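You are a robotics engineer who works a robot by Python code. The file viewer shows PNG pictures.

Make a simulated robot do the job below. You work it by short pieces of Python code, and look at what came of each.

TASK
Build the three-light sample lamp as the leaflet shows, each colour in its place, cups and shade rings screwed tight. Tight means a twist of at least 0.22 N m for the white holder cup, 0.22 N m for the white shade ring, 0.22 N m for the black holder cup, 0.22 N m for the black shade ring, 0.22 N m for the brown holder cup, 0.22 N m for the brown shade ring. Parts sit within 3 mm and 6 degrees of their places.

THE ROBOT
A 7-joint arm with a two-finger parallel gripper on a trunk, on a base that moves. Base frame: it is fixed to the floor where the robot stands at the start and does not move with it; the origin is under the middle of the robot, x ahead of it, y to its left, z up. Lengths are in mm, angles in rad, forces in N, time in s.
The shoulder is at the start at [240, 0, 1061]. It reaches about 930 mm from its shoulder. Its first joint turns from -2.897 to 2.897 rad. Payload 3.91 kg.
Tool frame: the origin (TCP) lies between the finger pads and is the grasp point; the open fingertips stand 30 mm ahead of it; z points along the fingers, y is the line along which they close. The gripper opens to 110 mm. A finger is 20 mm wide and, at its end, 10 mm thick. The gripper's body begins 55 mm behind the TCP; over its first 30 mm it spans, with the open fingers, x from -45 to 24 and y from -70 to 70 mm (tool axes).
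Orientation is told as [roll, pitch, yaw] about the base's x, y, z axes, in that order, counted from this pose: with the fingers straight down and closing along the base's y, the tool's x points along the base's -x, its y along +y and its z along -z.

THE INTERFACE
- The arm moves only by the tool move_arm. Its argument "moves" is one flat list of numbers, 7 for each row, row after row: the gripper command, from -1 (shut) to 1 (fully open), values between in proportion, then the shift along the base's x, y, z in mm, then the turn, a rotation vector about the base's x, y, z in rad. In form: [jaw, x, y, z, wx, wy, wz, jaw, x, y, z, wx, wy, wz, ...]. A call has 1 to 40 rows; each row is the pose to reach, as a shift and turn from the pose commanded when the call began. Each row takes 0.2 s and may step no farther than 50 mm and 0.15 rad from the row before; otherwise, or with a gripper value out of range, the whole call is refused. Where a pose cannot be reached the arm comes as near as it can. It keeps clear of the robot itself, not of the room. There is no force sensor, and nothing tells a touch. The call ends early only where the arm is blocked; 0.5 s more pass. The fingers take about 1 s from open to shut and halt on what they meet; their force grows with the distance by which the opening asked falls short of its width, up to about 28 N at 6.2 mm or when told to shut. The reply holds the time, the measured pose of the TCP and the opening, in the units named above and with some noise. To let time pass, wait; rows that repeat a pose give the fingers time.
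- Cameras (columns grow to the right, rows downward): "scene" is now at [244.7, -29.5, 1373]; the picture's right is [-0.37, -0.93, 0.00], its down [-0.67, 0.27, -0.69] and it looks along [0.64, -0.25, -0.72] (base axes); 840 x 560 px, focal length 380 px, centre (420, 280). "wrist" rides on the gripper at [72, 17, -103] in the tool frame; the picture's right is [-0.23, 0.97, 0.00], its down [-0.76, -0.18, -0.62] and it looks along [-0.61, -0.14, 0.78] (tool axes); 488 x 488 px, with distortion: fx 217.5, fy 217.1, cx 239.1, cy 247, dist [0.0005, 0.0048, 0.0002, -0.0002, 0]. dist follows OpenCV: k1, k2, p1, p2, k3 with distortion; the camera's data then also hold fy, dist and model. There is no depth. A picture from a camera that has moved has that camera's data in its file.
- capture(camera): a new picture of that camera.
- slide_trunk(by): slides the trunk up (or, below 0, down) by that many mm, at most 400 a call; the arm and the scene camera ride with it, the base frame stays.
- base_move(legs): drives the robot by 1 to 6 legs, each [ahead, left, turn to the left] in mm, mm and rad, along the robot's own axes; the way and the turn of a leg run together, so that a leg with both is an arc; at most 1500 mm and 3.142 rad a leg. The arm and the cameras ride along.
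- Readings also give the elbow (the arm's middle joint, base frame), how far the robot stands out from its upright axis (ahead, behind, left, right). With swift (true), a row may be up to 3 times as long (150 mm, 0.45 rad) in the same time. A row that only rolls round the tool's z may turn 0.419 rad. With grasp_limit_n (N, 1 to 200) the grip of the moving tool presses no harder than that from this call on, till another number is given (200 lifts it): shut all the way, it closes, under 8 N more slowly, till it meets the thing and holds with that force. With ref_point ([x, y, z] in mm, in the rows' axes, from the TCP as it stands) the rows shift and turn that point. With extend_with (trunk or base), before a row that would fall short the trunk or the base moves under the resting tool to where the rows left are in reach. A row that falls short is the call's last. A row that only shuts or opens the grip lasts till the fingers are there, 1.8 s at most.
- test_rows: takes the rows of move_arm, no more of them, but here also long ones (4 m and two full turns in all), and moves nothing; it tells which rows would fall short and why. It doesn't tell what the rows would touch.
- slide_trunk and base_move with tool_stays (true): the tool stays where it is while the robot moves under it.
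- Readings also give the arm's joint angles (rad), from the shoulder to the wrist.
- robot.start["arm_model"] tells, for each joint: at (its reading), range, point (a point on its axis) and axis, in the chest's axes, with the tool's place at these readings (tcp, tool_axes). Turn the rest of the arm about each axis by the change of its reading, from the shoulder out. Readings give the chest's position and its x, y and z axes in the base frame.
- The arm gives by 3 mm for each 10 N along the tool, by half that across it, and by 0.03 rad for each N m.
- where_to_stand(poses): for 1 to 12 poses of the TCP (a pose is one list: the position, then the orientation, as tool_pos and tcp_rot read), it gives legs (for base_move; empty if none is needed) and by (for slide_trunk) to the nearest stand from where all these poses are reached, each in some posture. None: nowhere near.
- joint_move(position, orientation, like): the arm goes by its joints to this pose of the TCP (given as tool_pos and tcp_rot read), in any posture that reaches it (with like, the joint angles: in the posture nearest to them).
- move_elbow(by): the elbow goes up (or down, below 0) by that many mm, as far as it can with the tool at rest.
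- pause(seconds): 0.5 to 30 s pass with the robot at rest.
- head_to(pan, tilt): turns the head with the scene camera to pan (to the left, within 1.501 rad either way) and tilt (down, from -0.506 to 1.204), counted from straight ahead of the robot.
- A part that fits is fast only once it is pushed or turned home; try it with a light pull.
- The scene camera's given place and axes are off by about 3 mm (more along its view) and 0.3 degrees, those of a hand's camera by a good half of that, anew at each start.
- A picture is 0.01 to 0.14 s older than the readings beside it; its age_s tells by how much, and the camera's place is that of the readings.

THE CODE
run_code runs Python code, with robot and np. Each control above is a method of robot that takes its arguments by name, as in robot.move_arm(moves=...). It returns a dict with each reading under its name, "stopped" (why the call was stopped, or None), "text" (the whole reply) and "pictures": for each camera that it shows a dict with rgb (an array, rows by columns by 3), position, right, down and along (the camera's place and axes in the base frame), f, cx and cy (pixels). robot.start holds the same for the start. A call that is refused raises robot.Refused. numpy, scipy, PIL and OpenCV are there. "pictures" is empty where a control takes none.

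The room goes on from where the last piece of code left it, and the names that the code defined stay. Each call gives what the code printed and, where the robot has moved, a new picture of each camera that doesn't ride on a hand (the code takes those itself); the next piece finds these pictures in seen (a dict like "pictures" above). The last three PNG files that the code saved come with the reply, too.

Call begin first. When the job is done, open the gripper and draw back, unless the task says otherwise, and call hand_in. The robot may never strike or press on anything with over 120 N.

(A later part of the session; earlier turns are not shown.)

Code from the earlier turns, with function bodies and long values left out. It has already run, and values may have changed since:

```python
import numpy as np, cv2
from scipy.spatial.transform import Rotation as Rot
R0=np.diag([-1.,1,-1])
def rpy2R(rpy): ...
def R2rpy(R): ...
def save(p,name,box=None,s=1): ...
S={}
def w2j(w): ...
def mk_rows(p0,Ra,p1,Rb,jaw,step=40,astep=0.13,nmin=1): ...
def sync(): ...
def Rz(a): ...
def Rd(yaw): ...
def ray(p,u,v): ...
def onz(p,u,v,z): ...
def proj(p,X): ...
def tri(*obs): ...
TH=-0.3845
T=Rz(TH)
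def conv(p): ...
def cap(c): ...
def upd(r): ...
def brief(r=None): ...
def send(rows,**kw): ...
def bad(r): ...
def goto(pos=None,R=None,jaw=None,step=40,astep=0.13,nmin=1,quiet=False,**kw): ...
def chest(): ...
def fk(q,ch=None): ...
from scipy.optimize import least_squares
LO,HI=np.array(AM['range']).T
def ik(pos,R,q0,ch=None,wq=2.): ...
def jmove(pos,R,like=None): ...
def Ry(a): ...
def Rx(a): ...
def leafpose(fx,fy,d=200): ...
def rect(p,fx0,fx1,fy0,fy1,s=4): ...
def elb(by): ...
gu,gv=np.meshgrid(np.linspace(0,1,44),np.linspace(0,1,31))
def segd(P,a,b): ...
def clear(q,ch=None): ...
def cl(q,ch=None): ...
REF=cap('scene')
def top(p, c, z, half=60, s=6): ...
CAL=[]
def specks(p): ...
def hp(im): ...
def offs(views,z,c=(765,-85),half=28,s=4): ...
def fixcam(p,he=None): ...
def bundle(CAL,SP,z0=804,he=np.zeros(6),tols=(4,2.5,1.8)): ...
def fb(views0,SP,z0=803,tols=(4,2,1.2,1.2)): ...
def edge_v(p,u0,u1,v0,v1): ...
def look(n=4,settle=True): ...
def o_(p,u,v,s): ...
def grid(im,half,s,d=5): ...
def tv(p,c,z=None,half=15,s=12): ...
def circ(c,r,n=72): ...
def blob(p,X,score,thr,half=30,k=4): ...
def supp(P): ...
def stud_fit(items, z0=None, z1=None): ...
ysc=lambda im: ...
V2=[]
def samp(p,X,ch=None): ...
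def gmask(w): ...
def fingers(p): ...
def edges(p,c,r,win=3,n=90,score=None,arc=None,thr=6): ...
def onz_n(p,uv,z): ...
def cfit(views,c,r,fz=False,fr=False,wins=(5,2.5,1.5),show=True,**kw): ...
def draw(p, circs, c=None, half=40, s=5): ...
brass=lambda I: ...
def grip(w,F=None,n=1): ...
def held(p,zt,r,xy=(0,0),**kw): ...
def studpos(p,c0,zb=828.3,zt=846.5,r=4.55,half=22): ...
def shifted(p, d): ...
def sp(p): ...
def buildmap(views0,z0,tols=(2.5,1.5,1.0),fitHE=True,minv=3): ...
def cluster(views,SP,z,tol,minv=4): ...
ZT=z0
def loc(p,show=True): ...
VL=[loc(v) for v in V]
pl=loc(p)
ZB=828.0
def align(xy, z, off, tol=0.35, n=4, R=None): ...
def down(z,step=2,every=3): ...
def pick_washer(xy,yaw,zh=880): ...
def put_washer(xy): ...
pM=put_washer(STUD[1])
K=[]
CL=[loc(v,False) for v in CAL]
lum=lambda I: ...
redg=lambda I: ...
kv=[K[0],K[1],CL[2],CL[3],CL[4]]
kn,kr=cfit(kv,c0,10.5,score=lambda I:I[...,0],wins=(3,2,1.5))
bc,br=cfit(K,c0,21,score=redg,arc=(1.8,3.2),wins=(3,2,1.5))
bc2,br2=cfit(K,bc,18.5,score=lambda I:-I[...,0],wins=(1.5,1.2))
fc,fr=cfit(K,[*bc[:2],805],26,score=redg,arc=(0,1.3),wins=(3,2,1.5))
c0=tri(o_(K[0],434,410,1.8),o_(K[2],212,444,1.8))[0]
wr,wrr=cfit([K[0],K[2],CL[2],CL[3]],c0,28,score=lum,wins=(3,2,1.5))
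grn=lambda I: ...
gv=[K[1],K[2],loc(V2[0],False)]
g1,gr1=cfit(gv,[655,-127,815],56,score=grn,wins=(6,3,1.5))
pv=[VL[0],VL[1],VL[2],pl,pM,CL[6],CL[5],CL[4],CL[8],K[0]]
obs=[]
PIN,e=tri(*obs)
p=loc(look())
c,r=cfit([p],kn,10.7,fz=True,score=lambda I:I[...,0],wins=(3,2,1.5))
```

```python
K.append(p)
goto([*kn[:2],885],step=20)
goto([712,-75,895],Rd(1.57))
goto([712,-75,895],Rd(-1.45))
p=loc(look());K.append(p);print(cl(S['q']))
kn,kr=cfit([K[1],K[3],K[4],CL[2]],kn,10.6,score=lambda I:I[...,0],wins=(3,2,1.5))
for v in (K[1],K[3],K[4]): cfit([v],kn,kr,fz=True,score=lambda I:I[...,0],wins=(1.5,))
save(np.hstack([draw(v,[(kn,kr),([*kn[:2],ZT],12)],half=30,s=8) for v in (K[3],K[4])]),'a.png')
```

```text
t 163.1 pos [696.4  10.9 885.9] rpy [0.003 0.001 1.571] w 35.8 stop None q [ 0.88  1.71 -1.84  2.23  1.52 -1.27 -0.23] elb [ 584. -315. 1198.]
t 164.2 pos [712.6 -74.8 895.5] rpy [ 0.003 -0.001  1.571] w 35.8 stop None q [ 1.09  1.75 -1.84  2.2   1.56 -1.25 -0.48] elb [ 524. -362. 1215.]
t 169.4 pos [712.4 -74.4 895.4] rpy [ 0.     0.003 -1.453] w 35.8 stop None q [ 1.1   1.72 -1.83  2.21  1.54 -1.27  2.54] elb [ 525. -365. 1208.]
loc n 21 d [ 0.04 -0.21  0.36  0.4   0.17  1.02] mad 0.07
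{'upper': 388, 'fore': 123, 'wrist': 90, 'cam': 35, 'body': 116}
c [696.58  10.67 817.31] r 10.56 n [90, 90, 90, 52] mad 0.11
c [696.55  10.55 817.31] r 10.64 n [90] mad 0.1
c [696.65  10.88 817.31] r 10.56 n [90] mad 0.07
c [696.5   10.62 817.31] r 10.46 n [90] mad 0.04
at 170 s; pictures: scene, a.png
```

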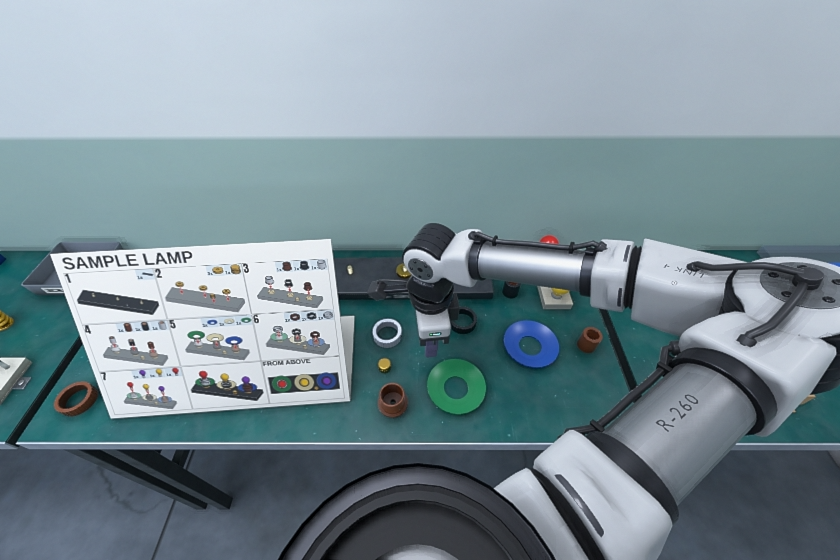

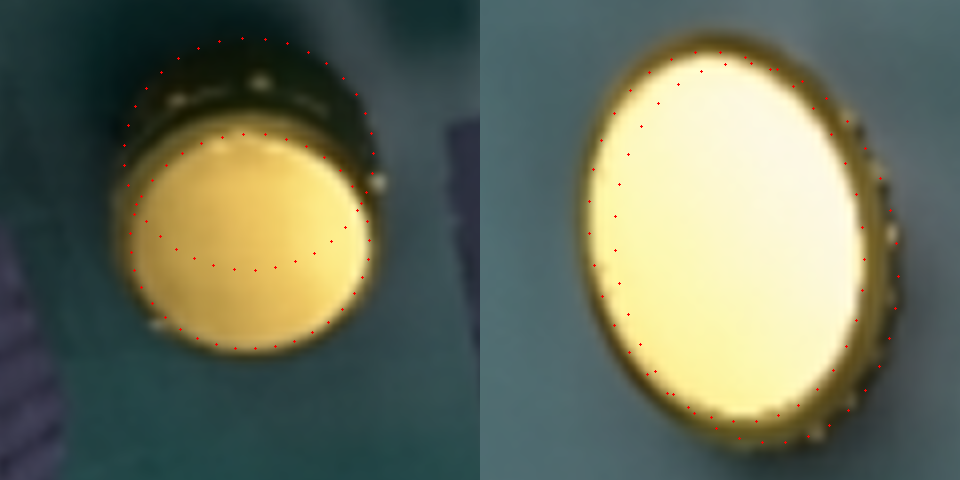

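```python
goto([712,-75,895],Rd(0.1),quiet=True);goto([712,-75,895],Rd(1.57),quiet=True)
goto([*kn[:2],885]);goto([*kn[:2],852],step=15)
p=loc(look());c,r=cfit([p],kn,10.6,fz=True,score=lambda I:I[...,0],wins=(3,2,1.5));d=p['tR'].T@(c-p['tp']);print(d)
assert np.abs(d[:2]).max()<2 and abs(r-10.6)<.4
goto([*kn[:2],834],step=8);grip(None,28,2)
p=loc(look());zk=p['tp'][2]-817.4;print(zk);h,_,_=held(p,zk,10.6,score=lambda I:I[...,0],wins=(2,1.5));print(p['tp']+p['tR']@R0.T@h)
save(p['rgb'][100:320,100:380],'a.png',s=3)
goto([*kn[:2],890],step=25);goto([780,-60,900],Rd(1.0));goto([*PIN[:2],890],Rd(0))
p=look();h2,_,_=held(p,zk,10.6,score=lambda I:I[...,0],wins=(2,1.5));save(p['rgb'][:320,:],'b.png',s=2.5)
```

```text
t 176.5 pos [696.4  10.9 884.5] rpy [0.003 0.002 1.566] w 35.8 stop None q [ 0.88  1.7  -1.86  2.23  1.5  -1.27 -0.22] elb [ 582. -315. 1196.]
t 177.4 pos [695.1  10.2 850.3] rpy [0.003 0.002 1.566] w 35.8 stop None q [ 0.86  1.66 -1.93  2.2   1.43 -1.23 -0.22] elb [ 592. -309. 1180.]
loc n 17 d [0.32 0.34 0.6  0.19 0.5  0.38] mad 0.07
c [696.79  10.74 817.31] r 10.52 n [90] mad 0.09
[ 0.103 -0.845 33.985]
t 179.0 pos [697.2  11.  834.5] rpy [0.003 0.    1.567] w 35.8 stop None q [ 0.85  1.63 -1.97  2.18  1.39 -1.21 -0.21] elb [ 593. -309. 1173.]
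t 180.0 pos [697.2  10.9 834.8] rpy [0.003 0.    1.567] w 22.9 stop None q [ 0.85  1.63 -1.97  2.18  1.39 -1.22 -0.21] elb [ 593. -309. 1173.]
loc n 16 d [-0.1   0.15 -1.37  0.52  1.31  1.01] mad 0.08
16.028900711723395
c [ -0.54  -0.62 -16.03] r 10.87 n [40] mad 0.18
[697.373  10.425 817.397]
t 181.6 pos [697.1  10.9 889.6] rpy [0.003 0.    1.567] w 22.9 stop None q [ 0.88  1.72 -1.84  2.23  1.53 -1.27 -0.23] elb [ 584. -315. 1206.]
t 183.1 pos [780.5 -60.6 900.7] rpy [-0.     0.003  0.996] w 22.9 stop None q [ 0.95  1.72 -1.82  1.98  1.61 -1.28  0.  ] elb [ 563. -333. 1206.]
t 185.1 pos [879.9 -84.9 888.9] rpy [-0.002  0.003 -0.004] w 22.9 stop None q [ 0.81  1.66 -1.84  1.58  1.66 -1.3   0.75] elb [ 602. -298. 1189.]
c [ -1.08   0.03 -16.03] r 11.65 n [38] mad 0.08
at 186 s; pictures: scene, a.png, b.png
```

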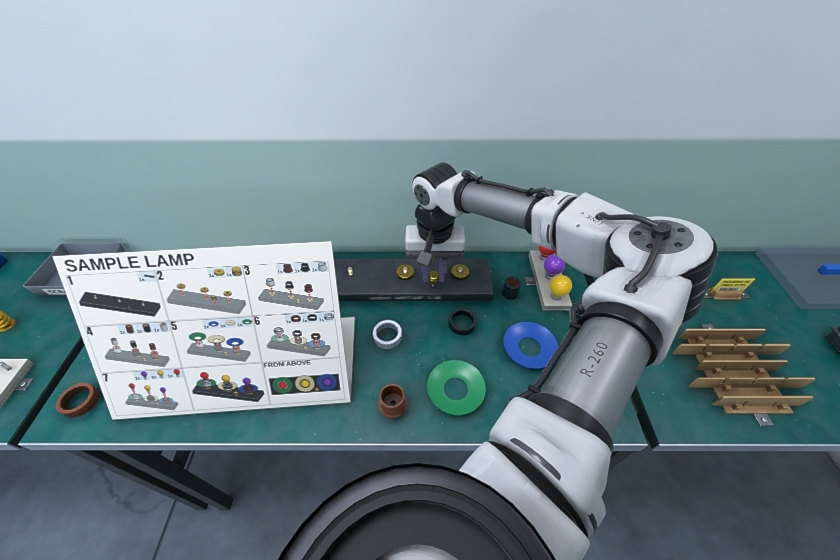

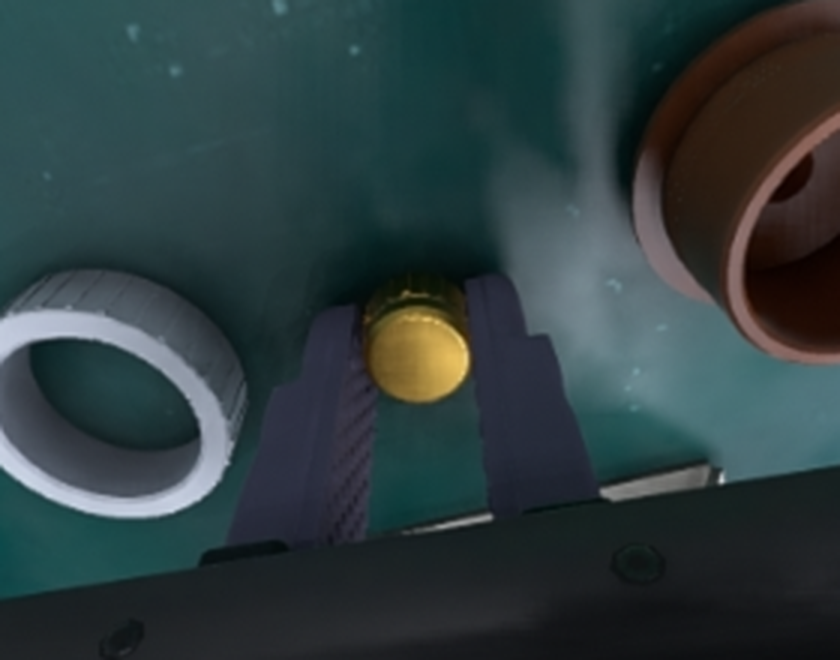

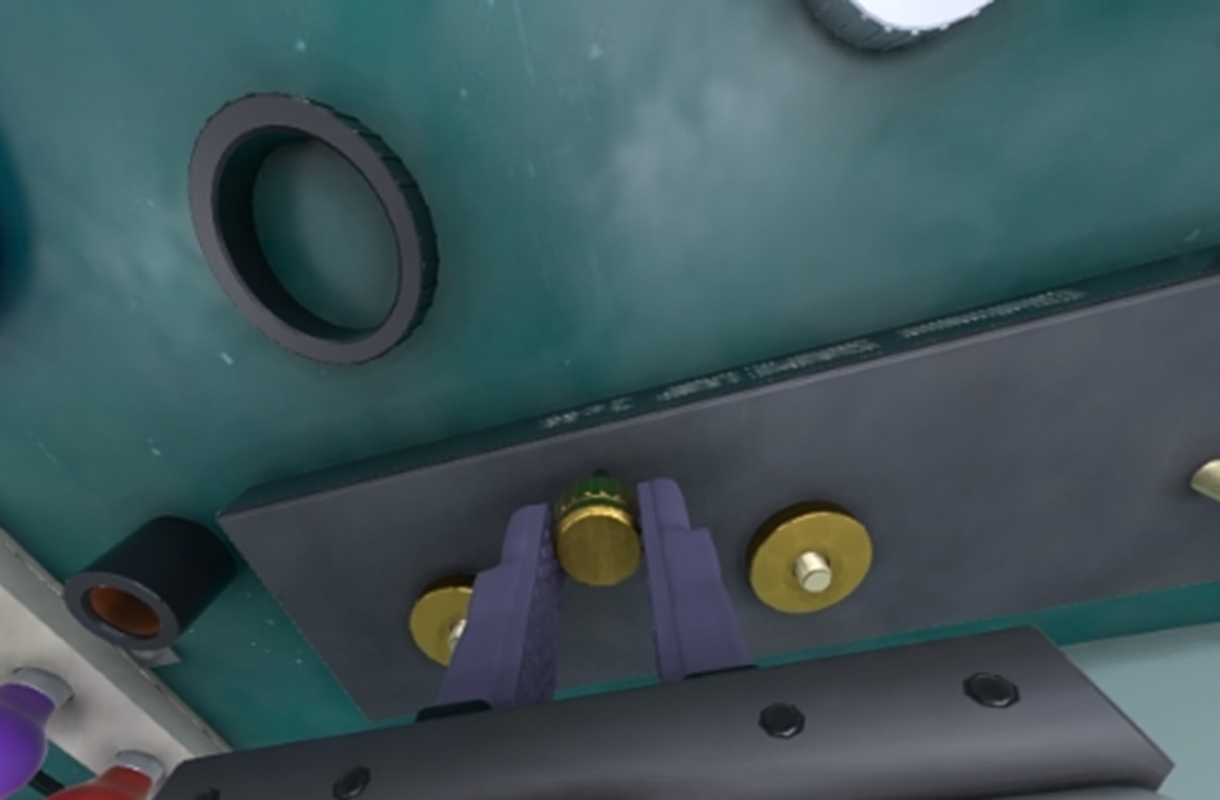

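```python
p=align(PIN[:2],876,[-0.2,0,-33.7],tol=0.3)
def zstep(z,step=1.5,show=True):
    r=goto([*S['cp'][:2],z],step=step,quiet=True);p=loc(look(3),False)
    print('cmd',round(z,1),'read lag',(S['pos']-S['cp']).round(1),'seen lag',(p['tp']-S['cp']).round(1),'rpy',R2rpy(S['R']),'w',S['w'],r['stopped'] or '');return p
ims=[]
for z in(872,869,866,863):
    p=zstep(z);ims.append(p['rgb'][170:270,190:290])
    if p['tp'][2]-z>3.5:break
save(np.hstack(ims),'a.png',s=4)
```

```text
err [0.24 0.58] tip z 842.2 tilt [-0.001  0.001]
err [ 0.22 -0.37] tip z 842.2 tilt [-0.001  0.001]
err [ 0.19 -0.33] tip z 842.2 tilt [-0.001  0.001]
err [ 0.24 -0.34] tip z 842.1 tilt [-0.001  0.001]
cmd 872 read lag [-0.4 -0.1  1.2] seen lag [-0.5 -0.4  0.4] rpy [-0.001  0.003  0.   ] w 22.9 
cmd 869 read lag [-0.1  0.1 -0.5] seen lag [-0.1  0.  -0.2] rpy [-0.001  0.003  0.   ] w 22.9 
cmd 866 read lag [ 2.2 -0.5 -0.5] seen lag [ 0.  -0.   0.1] rpy [-0.001  0.003  0.   ] w 22.9 
cmd 863 read lag [-0.1 -0.2 -0.6] seen lag [ 0.1  0.1 -0.2] rpy [-0.001  0.003  0.   ] w 22.9
at 194 s; pictures: scene, a.png
```

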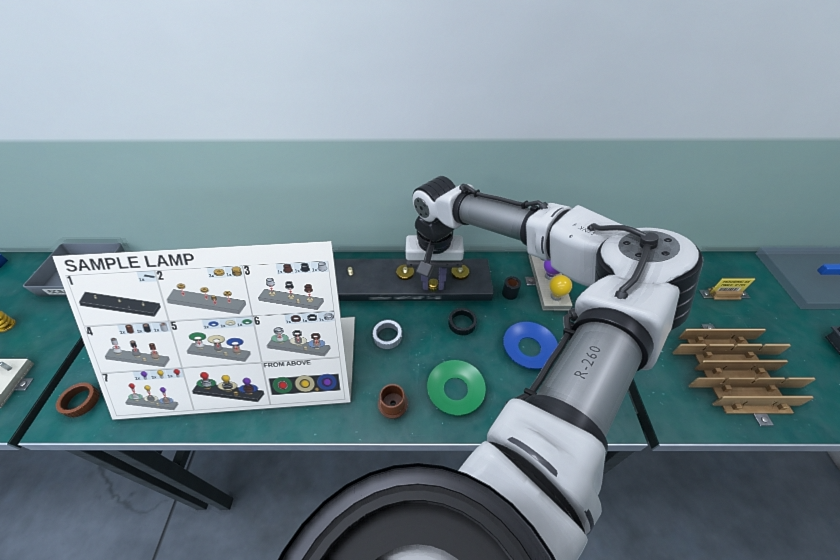

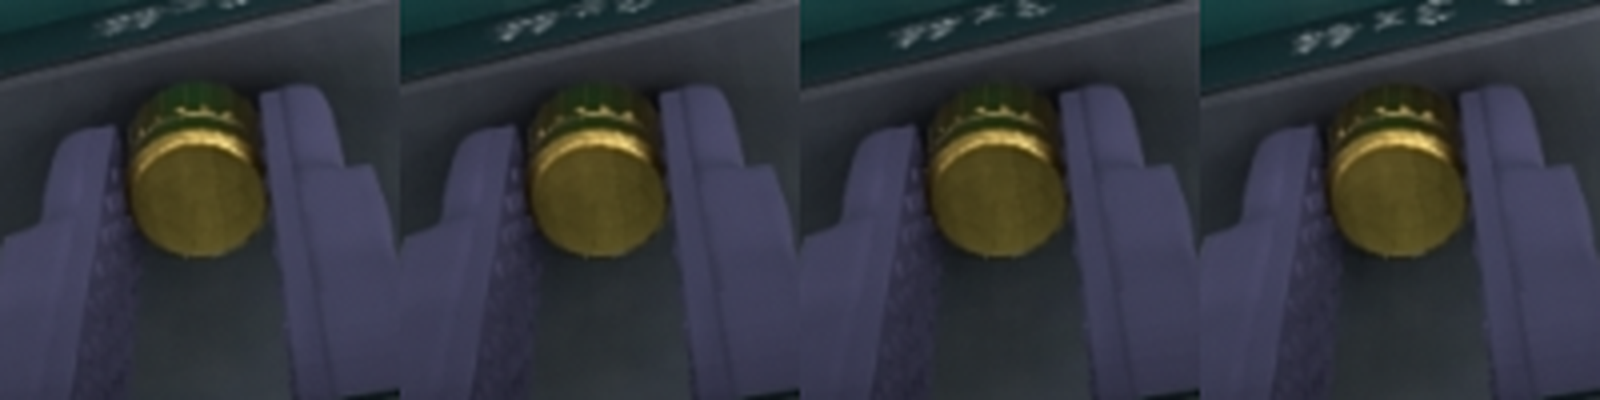

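```python
ims=[]
for z in(861,859,857):
    p=zstep(z);ims.append(p['rgb'][170:270,190:290])
for z in(862,863.5):
    p=zstep(z);ims.append(p['rgb'][170:270,190:290])
save(np.hstack(ims),'a.png',s=3.5)
```

```text
cmd 861 read lag [ 0.6 -0.6  2.6] seen lag [0.2 0.1 0.9] rpy [ 0.     0.002 -0.001] w 22.9 
cmd 859 read lag [ 0.6 -0.6  4.6] seen lag [0.3 0.1 2.9] rpy [-0.002  0.002 -0.001] w 22.9 
cmd 857 read lag [ 0.6 -0.6  6.6] seen lag [0.2 0.1 5. ] rpy [-0.002  0.001 -0.002] w 22.9 
cmd 862 read lag [ 0.6 -0.6  1.6] seen lag [0.3 0.2 0. ] rpy [-0.002  0.002 -0.001] w 22.9 
cmd 863.5 read lag [ 0.6 -0.6  0.1] seen lag [ 0.3  0.1 -1.4] rpy [-0.002  0.002 -0.001] w 22.9
at 200 s; pictures: scene, a.png
```

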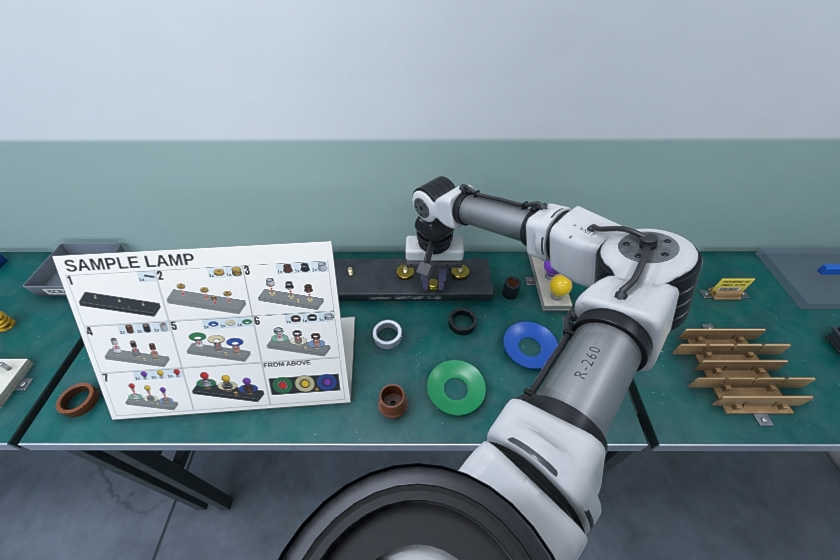

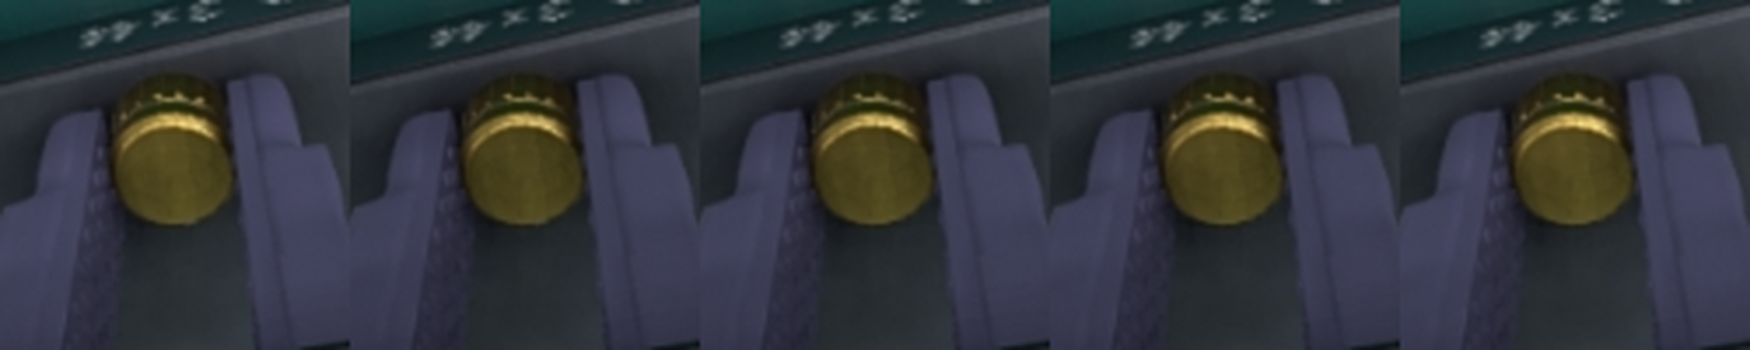

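```python
goto([*S['cp'][:2],862],quiet=True);grip(36,n=2);goto([*S['cp'][:2],905],step=15)
p=loc(look());cfit([p],[*PIN[:2],846],10.6,fz=True,score=lambda I:I[...,0],wins=(2,1.5));save(p['rgb'][:320,:],'a.png',s=2)
# leaflet model with the measured foot
BR=np.array([627.,72.5,802]);TR=np.array([779.,83.5,1063]);BL=np.array([597.,493,802]);TL=np.array([749.,504,1063])
ex=BL*0+(BR-BL);ey=BL-TL;LEAF=(TL+gu[...,None]*ex+gv_[...,None]*ey).reshape(-1,3) if 0 else None
U_,V_=np.meshgrid(np.linspace(0,1,44),np.linspace(0,1,31));LEAF=(TL+U_[...,None]*ex+V_[...,None]*ey).reshape(-1,3)
TG=dict(w3=((742,550,832),-1.57),bcup=((899,516,850),-1.57),cream=((908,386,835),-1.57),wcup=((927,236,850),-1.57),wsock=((857,223,850),-1.57),bring=((628,559,835),-1.57),studL=((922,102,862),0),studM=((923,-22,862),0))
def best(P,R,ch,side=-1):
    out=[]
    for q3 in(1.6,1.9,2.2,2.45):
        q0=np.array([0.3,2.0,side*q3,1.5,1.8 if side<0 else 1.3,-1.2,0.]);
        def f(q):
            p,Rr,_=fk(q,ch);return np.r_[p-P,300*Rot.from_matrix(Rr@R.T).as_rotvec(),300*(q[2]-side*q3),0.1*(q-q0)]
        s=least_squares(f,q0,bounds=(LO,HI))
        if np.linalg.norm(s.fun[:6])<2: out.append((q3,s.x,cl(s.x,ch)))
    return out
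for a0,l0 in[(88,150),(140,250),(140,400)]:
    ch=(np.array([a0+142.,l0,1161]),np.eye(3));print('stand',a0,l0)
    for n,(P,yaw) in TG.items():
        o=best(np.array(P,float),Rd(yaw),ch)
        print(' ',n,[(q3,round(q[1],2),min(c['upper'],c['fore'])) for q3,q,c in o],o[-1][2] if o else '',o[-1][1][6].round(2) if o else '')
```

```text
t 201.5 pos [881.1 -86.1 863.7] rpy [-0.002  0.002 -0.001] w 36.0 stop None q [ 0.8   1.61 -1.87  1.56  1.61 -1.28  0.75] elb [ 608. -294. 1169.]
t 202.5 pos [880.3 -86.5 907. ] rpy [-0.002  0.002 -0.001] w 36.0 stop None q [ 0.82  1.66 -1.81  1.59  1.66 -1.33  0.75] elb [ 599. -300. 1192.]
loc n 20 d [-0.61 -0.49 -0.49  1.63 -1.29  1.18] mad 0.14
c [879.58 -85.46 846.  ] r 11.41 n [90] mad 0.22
stand 88 150
  w3 [(2.45, np.float64(1.93), -28)] {'upper': 164, 'fore': -28, 'wrist': -12, 'cam': 114, 'body': 10} 2.91
  bcup [(1.6, np.float64(1.41), -46), (1.9, np.float64(1.55), -14), (2.2, np.float64(1.67), 14), (2.45, np.float64(1.75), 33)] {'upper': 101, 'fore': 33, 'wrist': 90, 'cam': 185, 'body': 114} 2.44
  cream [(1.6, np.float64(1.36), -66), (1.9, np.float64(1.56), -17), (2.2, np.float64(1.73), 24), (2.45, np.float64(1.85), 42)] {'upper': 126, 'fore': 42, 'wrist': 91, 'cam': 177, 'body': 121} 2.41
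  wcup [(1.6, np.float64(1.37), -39), (1.9, np.float64(1.6), 0), (2.2, np.float64(1.8), 39), (2.45, np.float64(1.92), 53)] {'upper': 158, 'fore': 53, 'wrist': 98, 'cam': 177, 'body': 120} 2.21
  wsock [(1.6, np.float64(1.31), -44), (1.9, np.float64(1.63), -11), (2.2, np.float64(1.89), 10), (2.45, np.float64(2.04), 18)] {'upper': 205, 'fore': 18, 'wrist': 28, 'cam': 116, 'body': 59} 2.36
  bring []  
  studL [(1.6, np.float64(1.39), 19), (1.9, np.float64(1.63), 31), (2.2, np.float64(1.84), 42), (2.45, np.float64(1.96), 50)] {'upper': 198, 'fore': 50, 'wrist': 83, 'cam': 70, 'body': 158} 0.42
  studM [(1.6, np.float64(1.41), 100), (1.9, np.float64(1.62), 103), (2.2, np.float64(1.8), 103), (2.45, np.float64(1.92), 100)] {'upper': 220, 'fore': 100, 'wrist': 118, 'cam': 98, 'body': 165} 0.17
stand 140 250
  w3 []  
  bcup [(1.6, np.float64(1.36), -56), (1.9, np.float64(1.61), 12), (2.2, np.float64(1.83), 60), (2.45, np.float64(1.96), 71)] {'upper': 146, 'fore': 71, 'wrist': 90, 'cam': 185, 'body': 114} 2.59
  cream [(1.6, np.float64(1.29), -66), (1.9, np.float64(1.59), -8), (2.2, np.float64(1.84), 51), (2.45, np.float64(1.99), 63)] {'upper': 158, 'fore': 63, 'wrist': 91, 'cam': 177, 'body': 121} 2.47
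  wcup [(1.6, np.float64(1.33), -44), (1.9, np.float64(1.63), 3), (2.2, np.float64(1.87), 49), (2.45, np.float64(2.02), 65)] {'upper': 181, 'fore': 65, 'wrist': 98, 'cam': 177, 'body': 120} 2.17
  wsock [(1.6, np.float64(1.24), -47), (1.9, np.float64(1.64), -14), (2.2, np.float64(1.95), 12), (2.45, np.float64(2.12), 21)] {'upper': 220, 'fore': 21, 'wrist': 28, 'cam': 116, 'body': 59} 2.31
  bring []  
  studL [(1.6, np.float64(1.37), 4), (1.9, np.float64(1.65), 22), (2.2, np.float64(1.88), 41), (2.45, np.float64(2.02), 54)] {'upper': 204, 'fore': 54, 'wrist': 83, 'cam': 70, 'body': 158} 0.31
  studM [(1.6, np.float64(1.4), 83), (1.9, np.float64(1.63), 89), (2.2, np.float64(1.82), 91), (2.45, np.float64(1.94), 91)] {'upper': 204, 'fore': 91, 'wrist': 118, 'cam': 98, 'body': 165} 0.01
stand 140 400
  w3 [(1.6, np.float64(0.95), -46)] {'upper': 10, 'fore': -46, 'wrist': -12, 'cam': 114, 'body': 10} 2.86
  bcup [(1.6, np.float64(1.31), -64), (1.9, np.float64(1.63), 6), (2.2, np.float64(1.89), 62), (2.45, np.float64(2.04), 72)] {'upper': 173, 'fore': 72, 'wrist': 90, 'cam': 185, 'body': 114} 2.45
  cream [(1.6, np.float64(1.27), -49), (1.9, np.float64(1.59), -10), (2.2, np.float64(1.86), 38), (2.45, np.float64(2.01), 56)] {'upper': 175, 'fore': 56, 'wrist': 91, 'cam': 177, 'body': 121} 2.23
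  wcup [(1.6, np.float64(1.35), -46), (1.9, np.float64(1.62), -1), (2.2, np.float64(1.84), 34), (2.45, np.float64(1.98), 53)] {'upper': 184, 'fore': 53, 'wrist': 98, 'cam': 177, 'body': 120} 1.85
  wsock [(1.6, np.float64(1.28), -43), (1.9, np.float64(1.64), -23), (2.2, np.float64(1.92), 1), (2.45, np.float64(2.07), 13)] {'upper': 232, 'fore': 13, 'wrist': 28, 'cam': 116, 'body': 59} 1.93
  bring []  
  studL [(1.6, np.float64(1.4), -32), (1.9, np.float64(1.62), -2), (2.2, np.float64(1.8), 23), (2.45, np.float64(1.92), 39)] {'upper': 185, 'fore': 39, 'wrist': 83, 'cam': 70, 'body': 158} -0.05
  studM [(1.6, np.float64(1.44), 19), (1.9, np.float64(1.56), 27), (2.2, np.float64(1.67), 34), (2.45, np.float64(1.74), 38)] {'upper': 138, 'fore': 38, 'wrist': 118, 'cam': 98, 'body': 165} -0.39
at 203 s; pictures: scene, a.png
```

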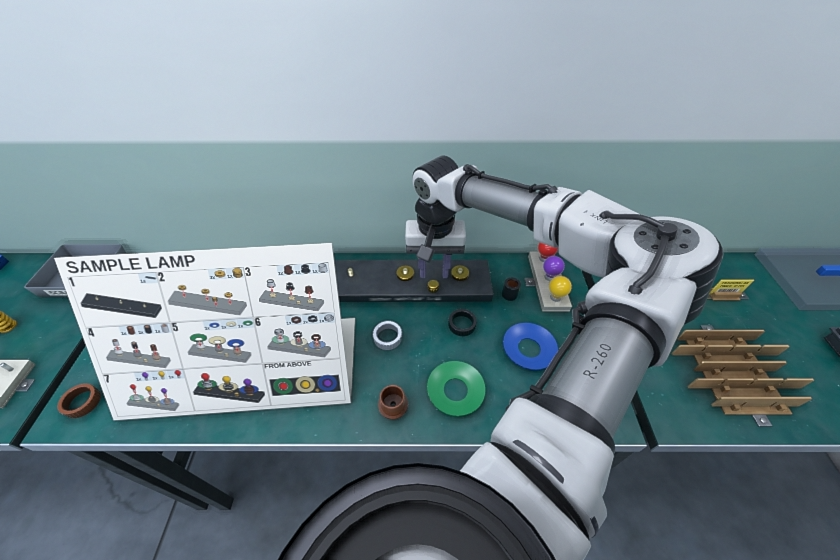

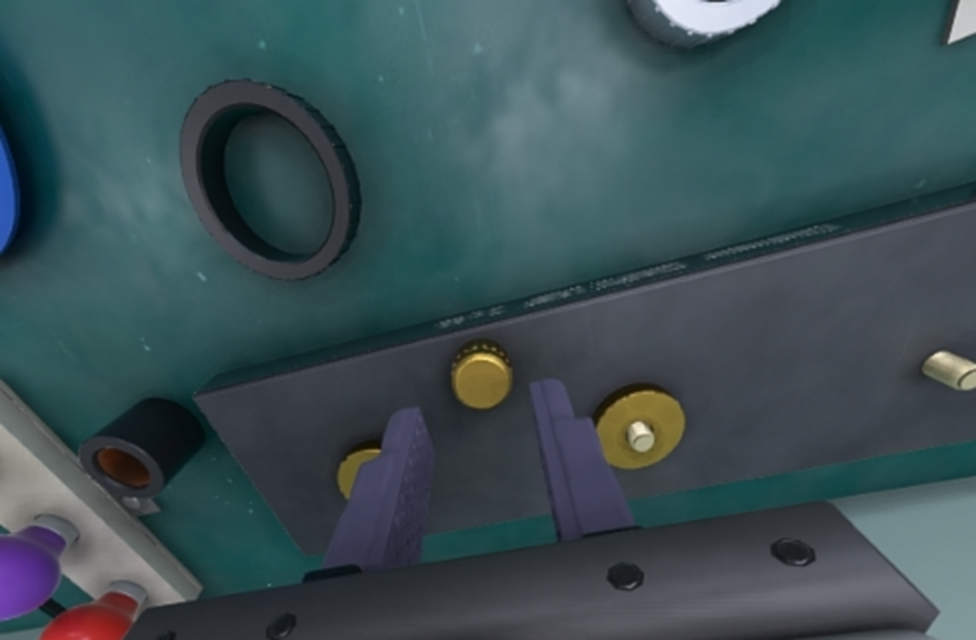

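```python
Rw=Rx(-0.2)@Rd(-1.57);print(Rw[:,2])
for a0,l0 in[(88,650),(88,800),(88,900),(88,1000)]:
    ch=(np.array([a0+142.,l0,1161]),np.eye(3));print('stand',a0,l0)
    for n,(P,R_) in dict(w3=((742,556,832),Rw),bring=((628,559,835),Rd(-1.57)),bcup=((899,516,850),Rd(-1.57))).items():
        o=best(np.array(P,float),R_,ch)
        print(' ',n,[(q3,float(round(q[1],2)),min(c['upper'],c['fore'])) for q3,q,c in o],o[-1][2] if o else '',o[-1][1].round(2) if o else '')
```

```text
[ 0.    -0.199 -0.98 ]
stand 88 650
  w3 [(1.6, 1.02, 1), (1.9, 1.53, 3), (2.2, 1.92, 14), (2.45, 2.11, 26)] {'upper': 245, 'fore': 26, 'wrist': 31, 'cam': 141, 'body': 27} [ 0.74  2.11 -2.45  2.05  1.67 -0.77  2.61]
  bring [(1.9, 1.39, 61), (2.2, 1.96, 61)] {'upper': 296, 'fore': 61, 'wrist': 10, 'cam': 108, 'body': 11} [ 1.23  1.96 -2.2   2.38  1.4  -0.86  2.65]
  bcup [(1.6, 1.36, -44), (1.9, 1.61, -4), (2.2, 1.82, 27), (2.45, 1.95, 44)] {'upper': 183, 'fore': 44, 'wrist': 90, 'cam': 185, 'body': 114} [ 0.66  1.95 -2.45  1.41  2.26 -0.87  1.87]
stand 88 800
  w3 [(1.6, 1.13, 30), (1.9, 1.56, 29), (2.2, 1.89, 34), (2.45, 2.07, 39)] {'upper': 273, 'fore': 39, 'wrist': 31, 'cam': 141, 'body': 27} [ 1.03  2.07 -2.45  1.9   1.71 -0.76  2.2 ]
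  bring [(1.6, 0.93, 61), (1.9, 1.54, 61), (2.2, 1.96, 61), (2.45, 2.16, 61)] {'upper': 352, 'fore': 61, 'wrist': 10, 'cam': 108, 'body': 11} [ 1.31  2.16 -2.45  2.16  1.77 -0.57  2.02]
  bcup [(1.6, 1.39, -39), (1.9, 1.58, -12), (2.2, 1.75, 13), (2.45, 1.85, 30)] {'upper': 176, 'fore': 30, 'wrist': 90, 'cam': 185, 'body': 114} [ 0.82  1.85 -2.45  1.14  2.31 -0.98  1.52]
stand 88 900
  w3 [(1.6, 1.23, 42), (1.9, 1.57, 41), (2.2, 1.85, 42), (2.45, 2.01, 44)] {'upper': 294, 'fore': 44, 'wrist': 31, 'cam': 141, 'body': 27} [ 1.15  2.01 -2.45  1.7   1.8  -0.77  1.89]
  bring [(1.6, 1.14, 61), (1.9, 1.58, 61), (2.2, 1.92, 61), (2.45, 2.1, 61)] {'upper': 375, 'fore': 61, 'wrist': 10, 'cam': 108, 'body': 11} [ 1.43  2.1  -2.45  1.93  1.98 -0.64  1.61]
  bcup [(1.6, 1.42, -3), (1.9, 1.54, 4), (2.2, 1.64, 18), (2.45, 1.71, 30)] {'upper': 182, 'fore': 30, 'wrist': 90, 'cam': 185, 'body': 114} [ 0.84  1.71 -2.45  0.76  2.37 -1.13  1.24]
stand 88 1000
  w3 [(1.6, 1.31, 46), (1.9, 1.56, 46), (2.2, 1.78, 46), (2.45, 1.92, 46)] {'upper': 317, 'fore': 46, 'wrist': 31, 'cam': 141, 'body': 27} [ 1.22  1.92 -2.45  1.43  1.93 -0.82  1.55]
  bring [(1.6, 1.27, 61), (1.9, 1.59, 61), (2.2, 1.85, 61), (2.45, 2.0, 61)] {'upper': 391, 'fore': 61, 'wrist': 10, 'cam': 108, 'body': 11} [ 1.47  2.   -2.45  1.63  2.15 -0.76  1.27]
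  bcup []
at 203 s; pictures: none, as the robot has not moved
```

```python
def stand():
    x,y,h=S['r']['robot x, y, heading'];return (T.T@np.array([x,y,0]))[:2],h-TH
def drive(a,l):
    xy,h=stand();d=Rz(-h)[:2,:2]@(np.array([a,l])-xy)
    r=upd(robot.base_move(legs=[[float(d[0]),float(d[1]),float(-h)]]));
    r=upd(robot.pause(seconds=0.5)) if not r['stopped'] else r
    sync();print('stand',stand(),r['stopped']);brief();return r
goto([780,-200,1000],Rd(-0.3));goto([640,-300,1130],Rd(-1.0));elb(100)
drive(88,950)
```

```text
t 204.5 pos [ 779.8 -201.1  999.6] rpy [-0.003 -0.001 -0.3  ] w 36.0 stop None q [ 1.25  1.86 -1.67  1.91  1.81 -1.39  0.92] elb [ 471. -377. 1267.]
t 206.3 pos [ 637.7 -301.  1130.2] rpy [-0.001  0.002 -1.001] w 36.0 stop None q [ 1.79  1.93 -1.29  2.08  2.02 -1.63  1.35] elb [ 291. -393. 1299.]
t 206.7 pos [ 637.7 -301.  1130.1] rpy [-0.001  0.003 -0.998] w 36.0 stop None q [ 1.79  1.93 -1.3   2.08  2.02 -1.63  1.35] elb [ 291. -393. 1299.]
stand (array([ 96.5  , 954.811]), -0.008500000000000008) None
t 215.2 pos [ 642.9  712.2 1131.1] rpy [-0.001  0.    -1.008] w 36.0 stop None q [ 1.79  1.93 -1.3   2.08  2.02 -1.63  1.35] elb [ 293.  620. 1303.]
at 215 s; pictures: scene
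```

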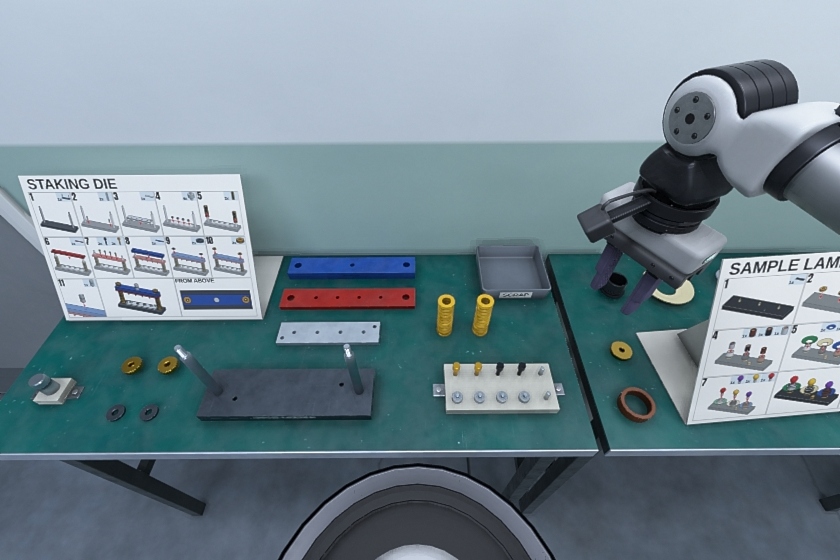

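```python
goto([720,650,1000],Rd(-1.57));print(cl(S['q']))
L=[look()]
goto([742,600,900],Rw);print(cl(S['q']))
L.append(look())
save(np.hstack([L[0]['rgb'][:320],L[1]['rgb'][:320]]),'a.png',s=1.8)
```

```text
t 216.9 pos [720.4 650.8 999.7] rpy [-0.006  0.003 -1.573] w 36.0 stop None q [ 1.58  1.82 -1.66  1.84  1.8  -1.42  1.8 ] elb [ 363.  603. 1248.]
{'upper': 372, 'fore': 156, 'wrist': 90, 'cam': 194, 'body': 95}
t 218.4 pos [741.7 600.6 899.7] rpy [-0.004 -0.203 -1.57 ] w 36.0 stop None q [ 1.47  1.74 -1.88  1.74  1.48 -1.3   1.85] elb [ 402.  601. 1214.]
{'upper': 324, 'fore': 94, 'wrist': 60, 'cam': 168, 'body': 63}
at 219 s; pictures: scene, a.png
```

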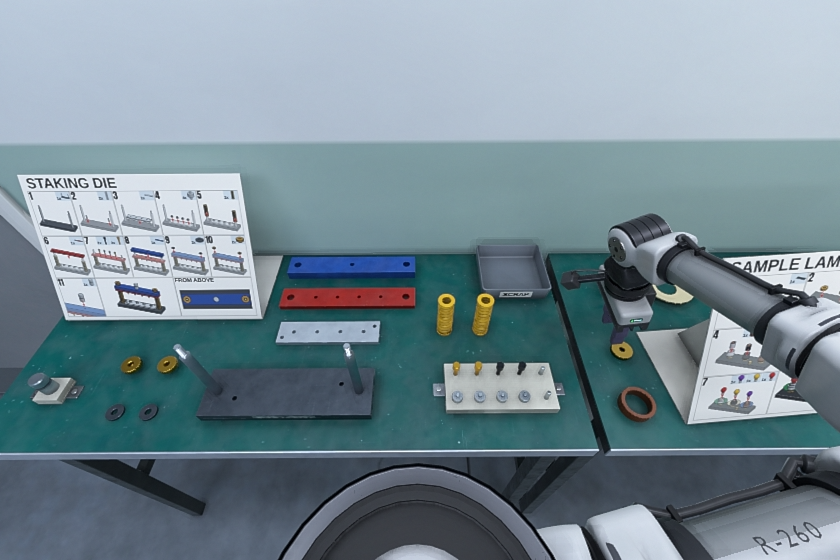

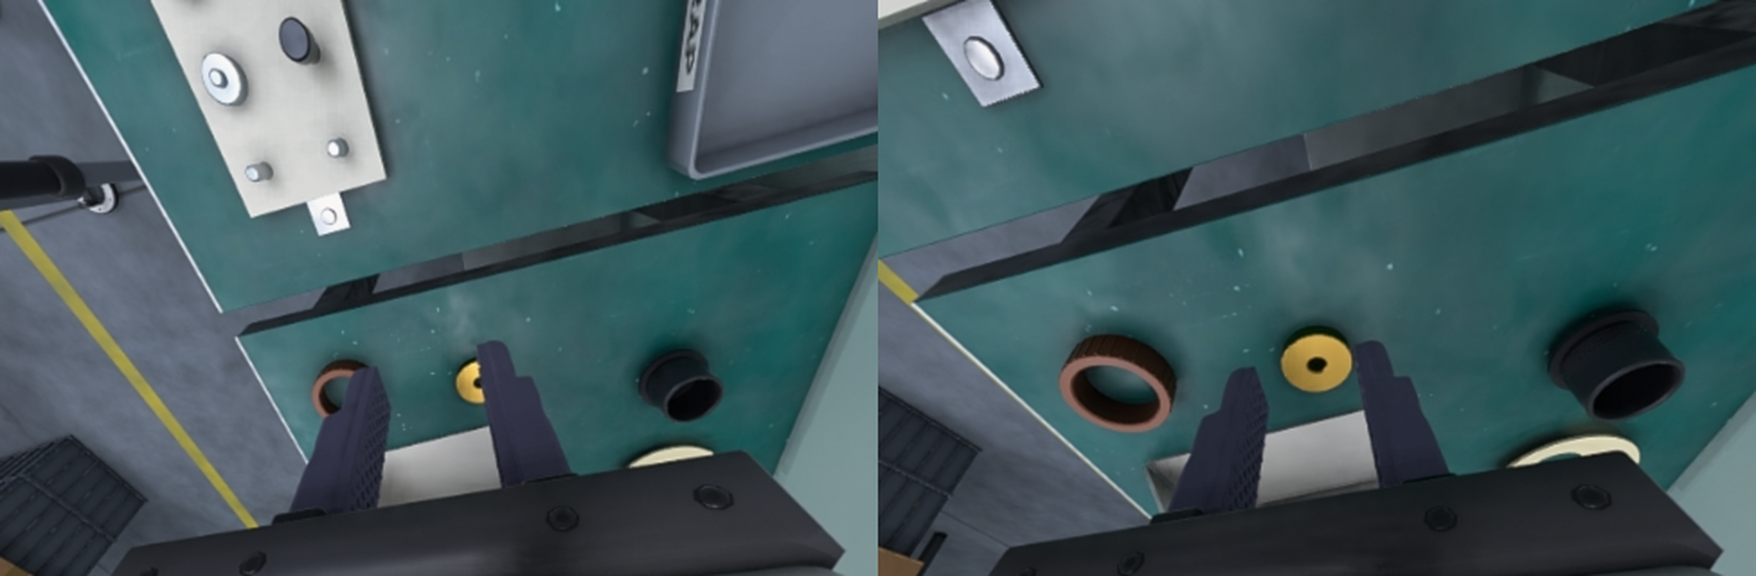

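```python
p=L[1];c=onz(p,(1316-878)/1.8,363/1.8,808.2);w3,r=cfit([p],c,20.1,fz=True,score=brass)
print('foot',onz(p,(1147-878)/1.8,462/1.8,802),onz(p,(1363-878)/1.8,410/1.8,802))
sc=conv(seen['scene']);print(tri((sc,724,258),(REF,47.5,250)),tri((sc,687,423),(REF,107,416)))
save(sc,'b.png',(560,220,840,440),4)
Rw=Rx(-0.17)@Rd(-1.57)
tipoff=Rw[:,2]*27.0   # pads meet the washer 3 mm behind the fingertips
G=np.array([w3[0],w3[1],806.3])-tipoff;print(G,'low corner',(G+Rw@np.array([-10,0,30]))[2],(G+Rw@np.array([10,0,30]))[2])
goto(G+[0,6,45],Rw,jaw=w2j(58));print(cl(S['q']))
goto(G+[0,0,13],step=12);print(cl(S['q']))
p=look();c,r=cfit([p],w3,20.1,fz=True,score=brass);print(p['tR'].T@(c-p['tp']));save(p['rgb'][100:320,100:380],'a.png',s=3)
```

```text
c [738.72 550.53 808.2 ] r 20.19 n [74] mad 0.11
foot [595.417 487.593 802.   ] [760.454 500.068 802.   ]
(array([ 743.111,  493.891, 1066.206]), [1.9, 1.9]) (array([593.271, 484.567, 808.38 ]), [3.0, 3.0])
[738.719 555.094 832.911] low corner 805.0350686535178 801.6514227450247
t 220.0 pos [739.6 561.3 876.5] rpy [-0.002 -0.173 -1.568] w 57.8 stop None q [ 1.48  1.68 -1.9   1.63  1.49 -1.26  1.72] elb [ 396.  598. 1195.]
{'upper': 318, 'fore': 46, 'wrist': 23, 'cam': 131, 'body': 23}
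t 221.0 pos [738.1 555.5 844.4] rpy [-0.004 -0.173 -1.569] w 57.8 stop None q [ 1.47  1.62 -1.94  1.58  1.44 -1.23  1.72] elb [ 401.  599. 1173.]
{'upper': 304, 'fore': 37, 'wrist': 22, 'cam': 132, 'body': 20}
c [738.23 550.49 808.2 ] r 20.23 n [90] mad 0.1
[ 1.598 -0.022 36.987]
at 222 s; pictures: scene, b.png, a.png
```

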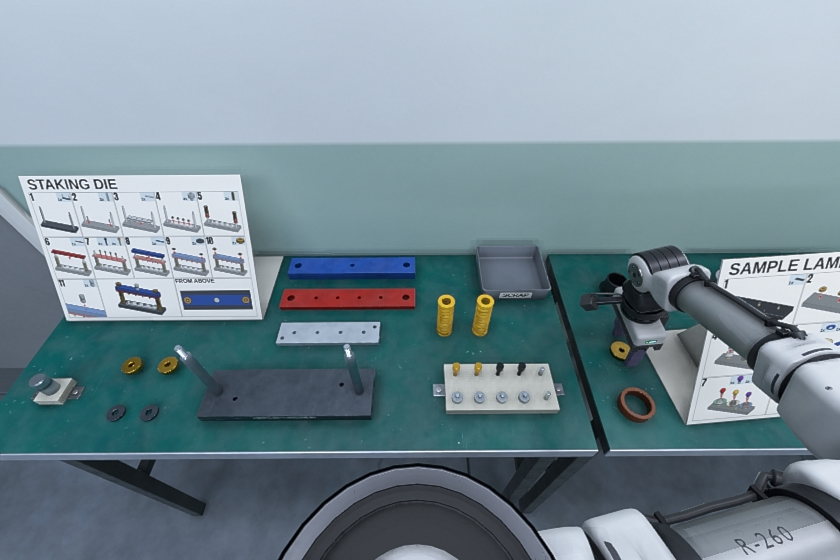

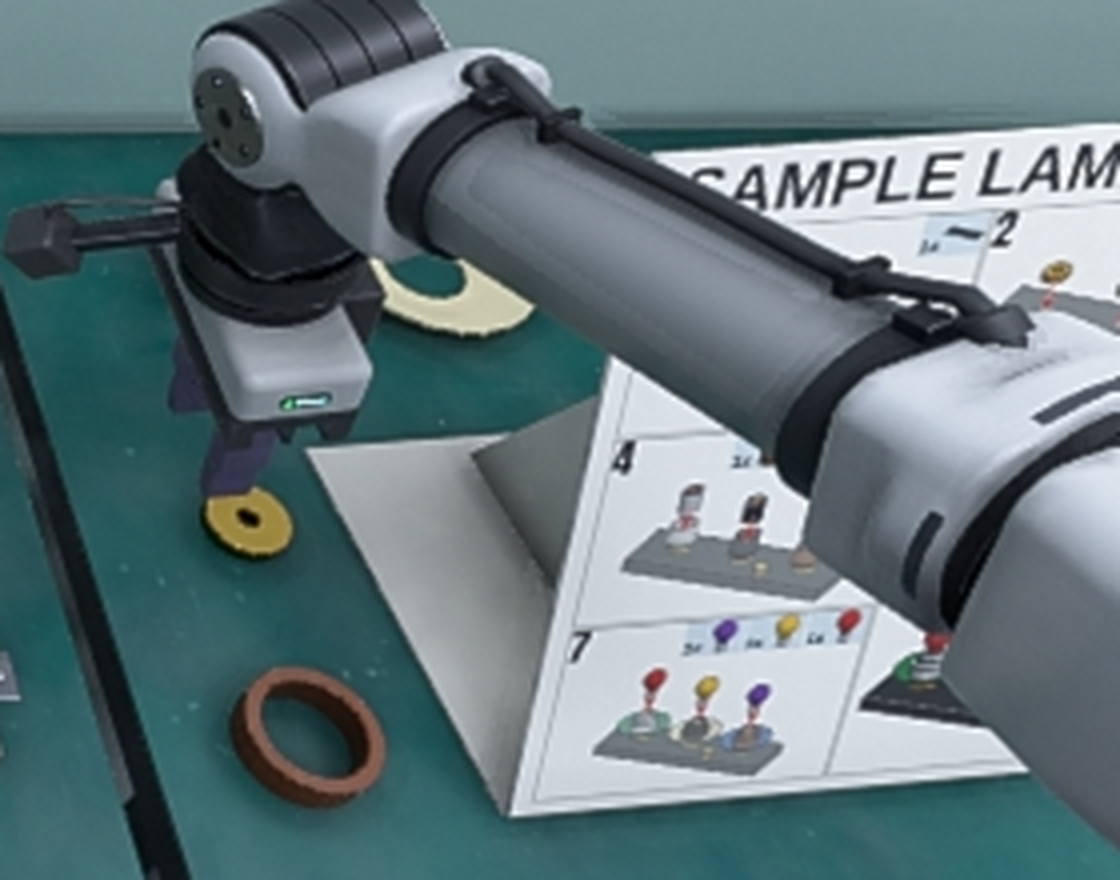

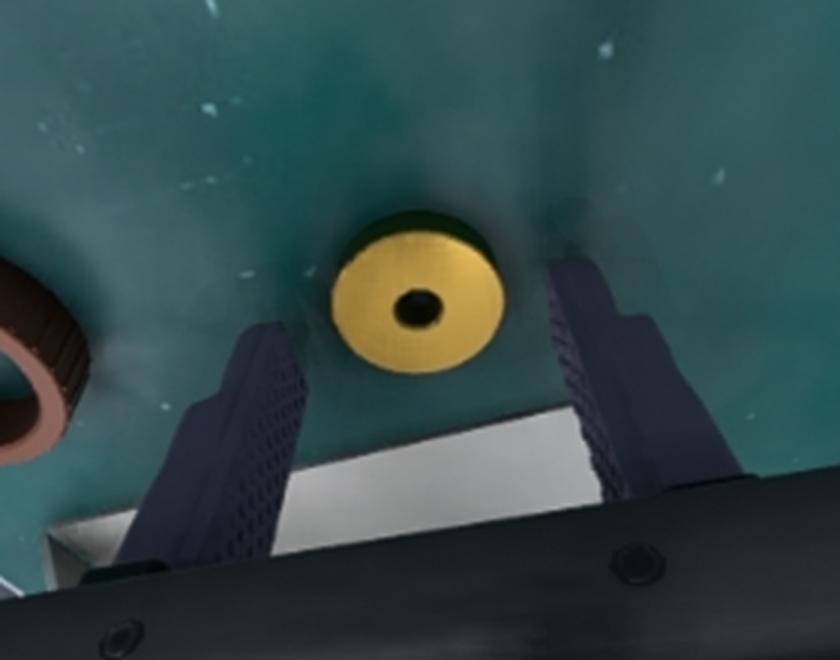

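```python
RB=[R0]
def held(p,zt,r,xy=(0,0),**kw):
    q=dict(p);Rt=p['tR']@RB[0].T
    q['position']=Rt.T@(p['position']-p['tp'])
    for k in('right','down','along'):q[k]=Rt.T@p[k]
    q['tp']=np.zeros(3);q['tR']=RB[0]
    kw.setdefault('fz',True)
    c,r=cfit([q],[xy[0],xy[1],-zt],r,**kw); return c,r,q
def Rd(yaw): return Rz(yaw)@RB[0]
def align(xy,z,off,tol=0.45,n=3,R=None):
    R=S['cR'] if R is None else R
    o=R@RB[0].T@np.array(off,float)
    goto([xy[0]-o[0],xy[1]-o[1],z],R,step=20,quiet=True)
    for i in range(n):
        p=loc(look(3),show=(i==0));X=p['tp']+p['tR']@RB[0].T@np.array(off,float);e=np.array(xy)-X[:2]
        print('err',e.round(2),'tip z',X[2].round(1),'tilt',Rot.from_matrix(p['tR']@R.T).as_rotvec()[:2])
        if np.linalg.norm(e)<tol or i==n-1: break
        goto(S['cp']+[*(e*.9),0],quiet=True)
    return p
goto(G+[-0.3,0,0.3],step=6);grip(None,18,2)
RB[0]=Rz(1.57)@Rw
p=look();zw=p['tp'][2]-808.2;print(zw)
h,r,_=held(p,zw,20.15,xy=(4.5,0),score=brass);save(p['rgb'][100:320,100:380],'a.png',s=3)
goto(S['cp']+[0,8,40],step=15);goto([720,640,1000],step=35)
p=look();h,r,_=held(p,zw,20.15,xy=(4.5,0),score=brass)
```

```text
t 222.6 pos [738.5 554.6 832.6] rpy [-0.002 -0.175 -1.568] w 57.8 stop None q [ 1.47  1.61 -1.96  1.57  1.42 -1.21  1.72] elb [ 406.  602. 1170.]
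t 224.2 pos [738.6 554.6 832.7] rpy [ 0.    -0.169 -1.568] w 39.1 stop None q [ 1.47  1.6  -1.96  1.57  1.43 -1.21  1.71] elb [ 404.  598. 1170.]
24.499999999999886
c [  4.78  -0.4  -24.5 ] r 20.3 n [51] mad 0.11
t 226.0 pos [737.5 564.2 871.3] rpy [ 0.    -0.169 -1.568] w 39.1 stop None q [ 1.49  1.69 -1.91  1.63  1.5  -1.25  1.73] elb [ 397.  600. 1194.]
t 227.4 pos [719.  640.6 998.1] rpy [ 0.    -0.169 -1.568] w 39.1 stop None q [ 1.56  1.89 -1.7   1.9   1.67 -1.4   1.88] elb [ 369.  611. 1272.]
c [  4.78  -0.14 -24.5 ] r 20.1 n [52] mad 0.17
at 228 s; pictures: scene, a.png
```

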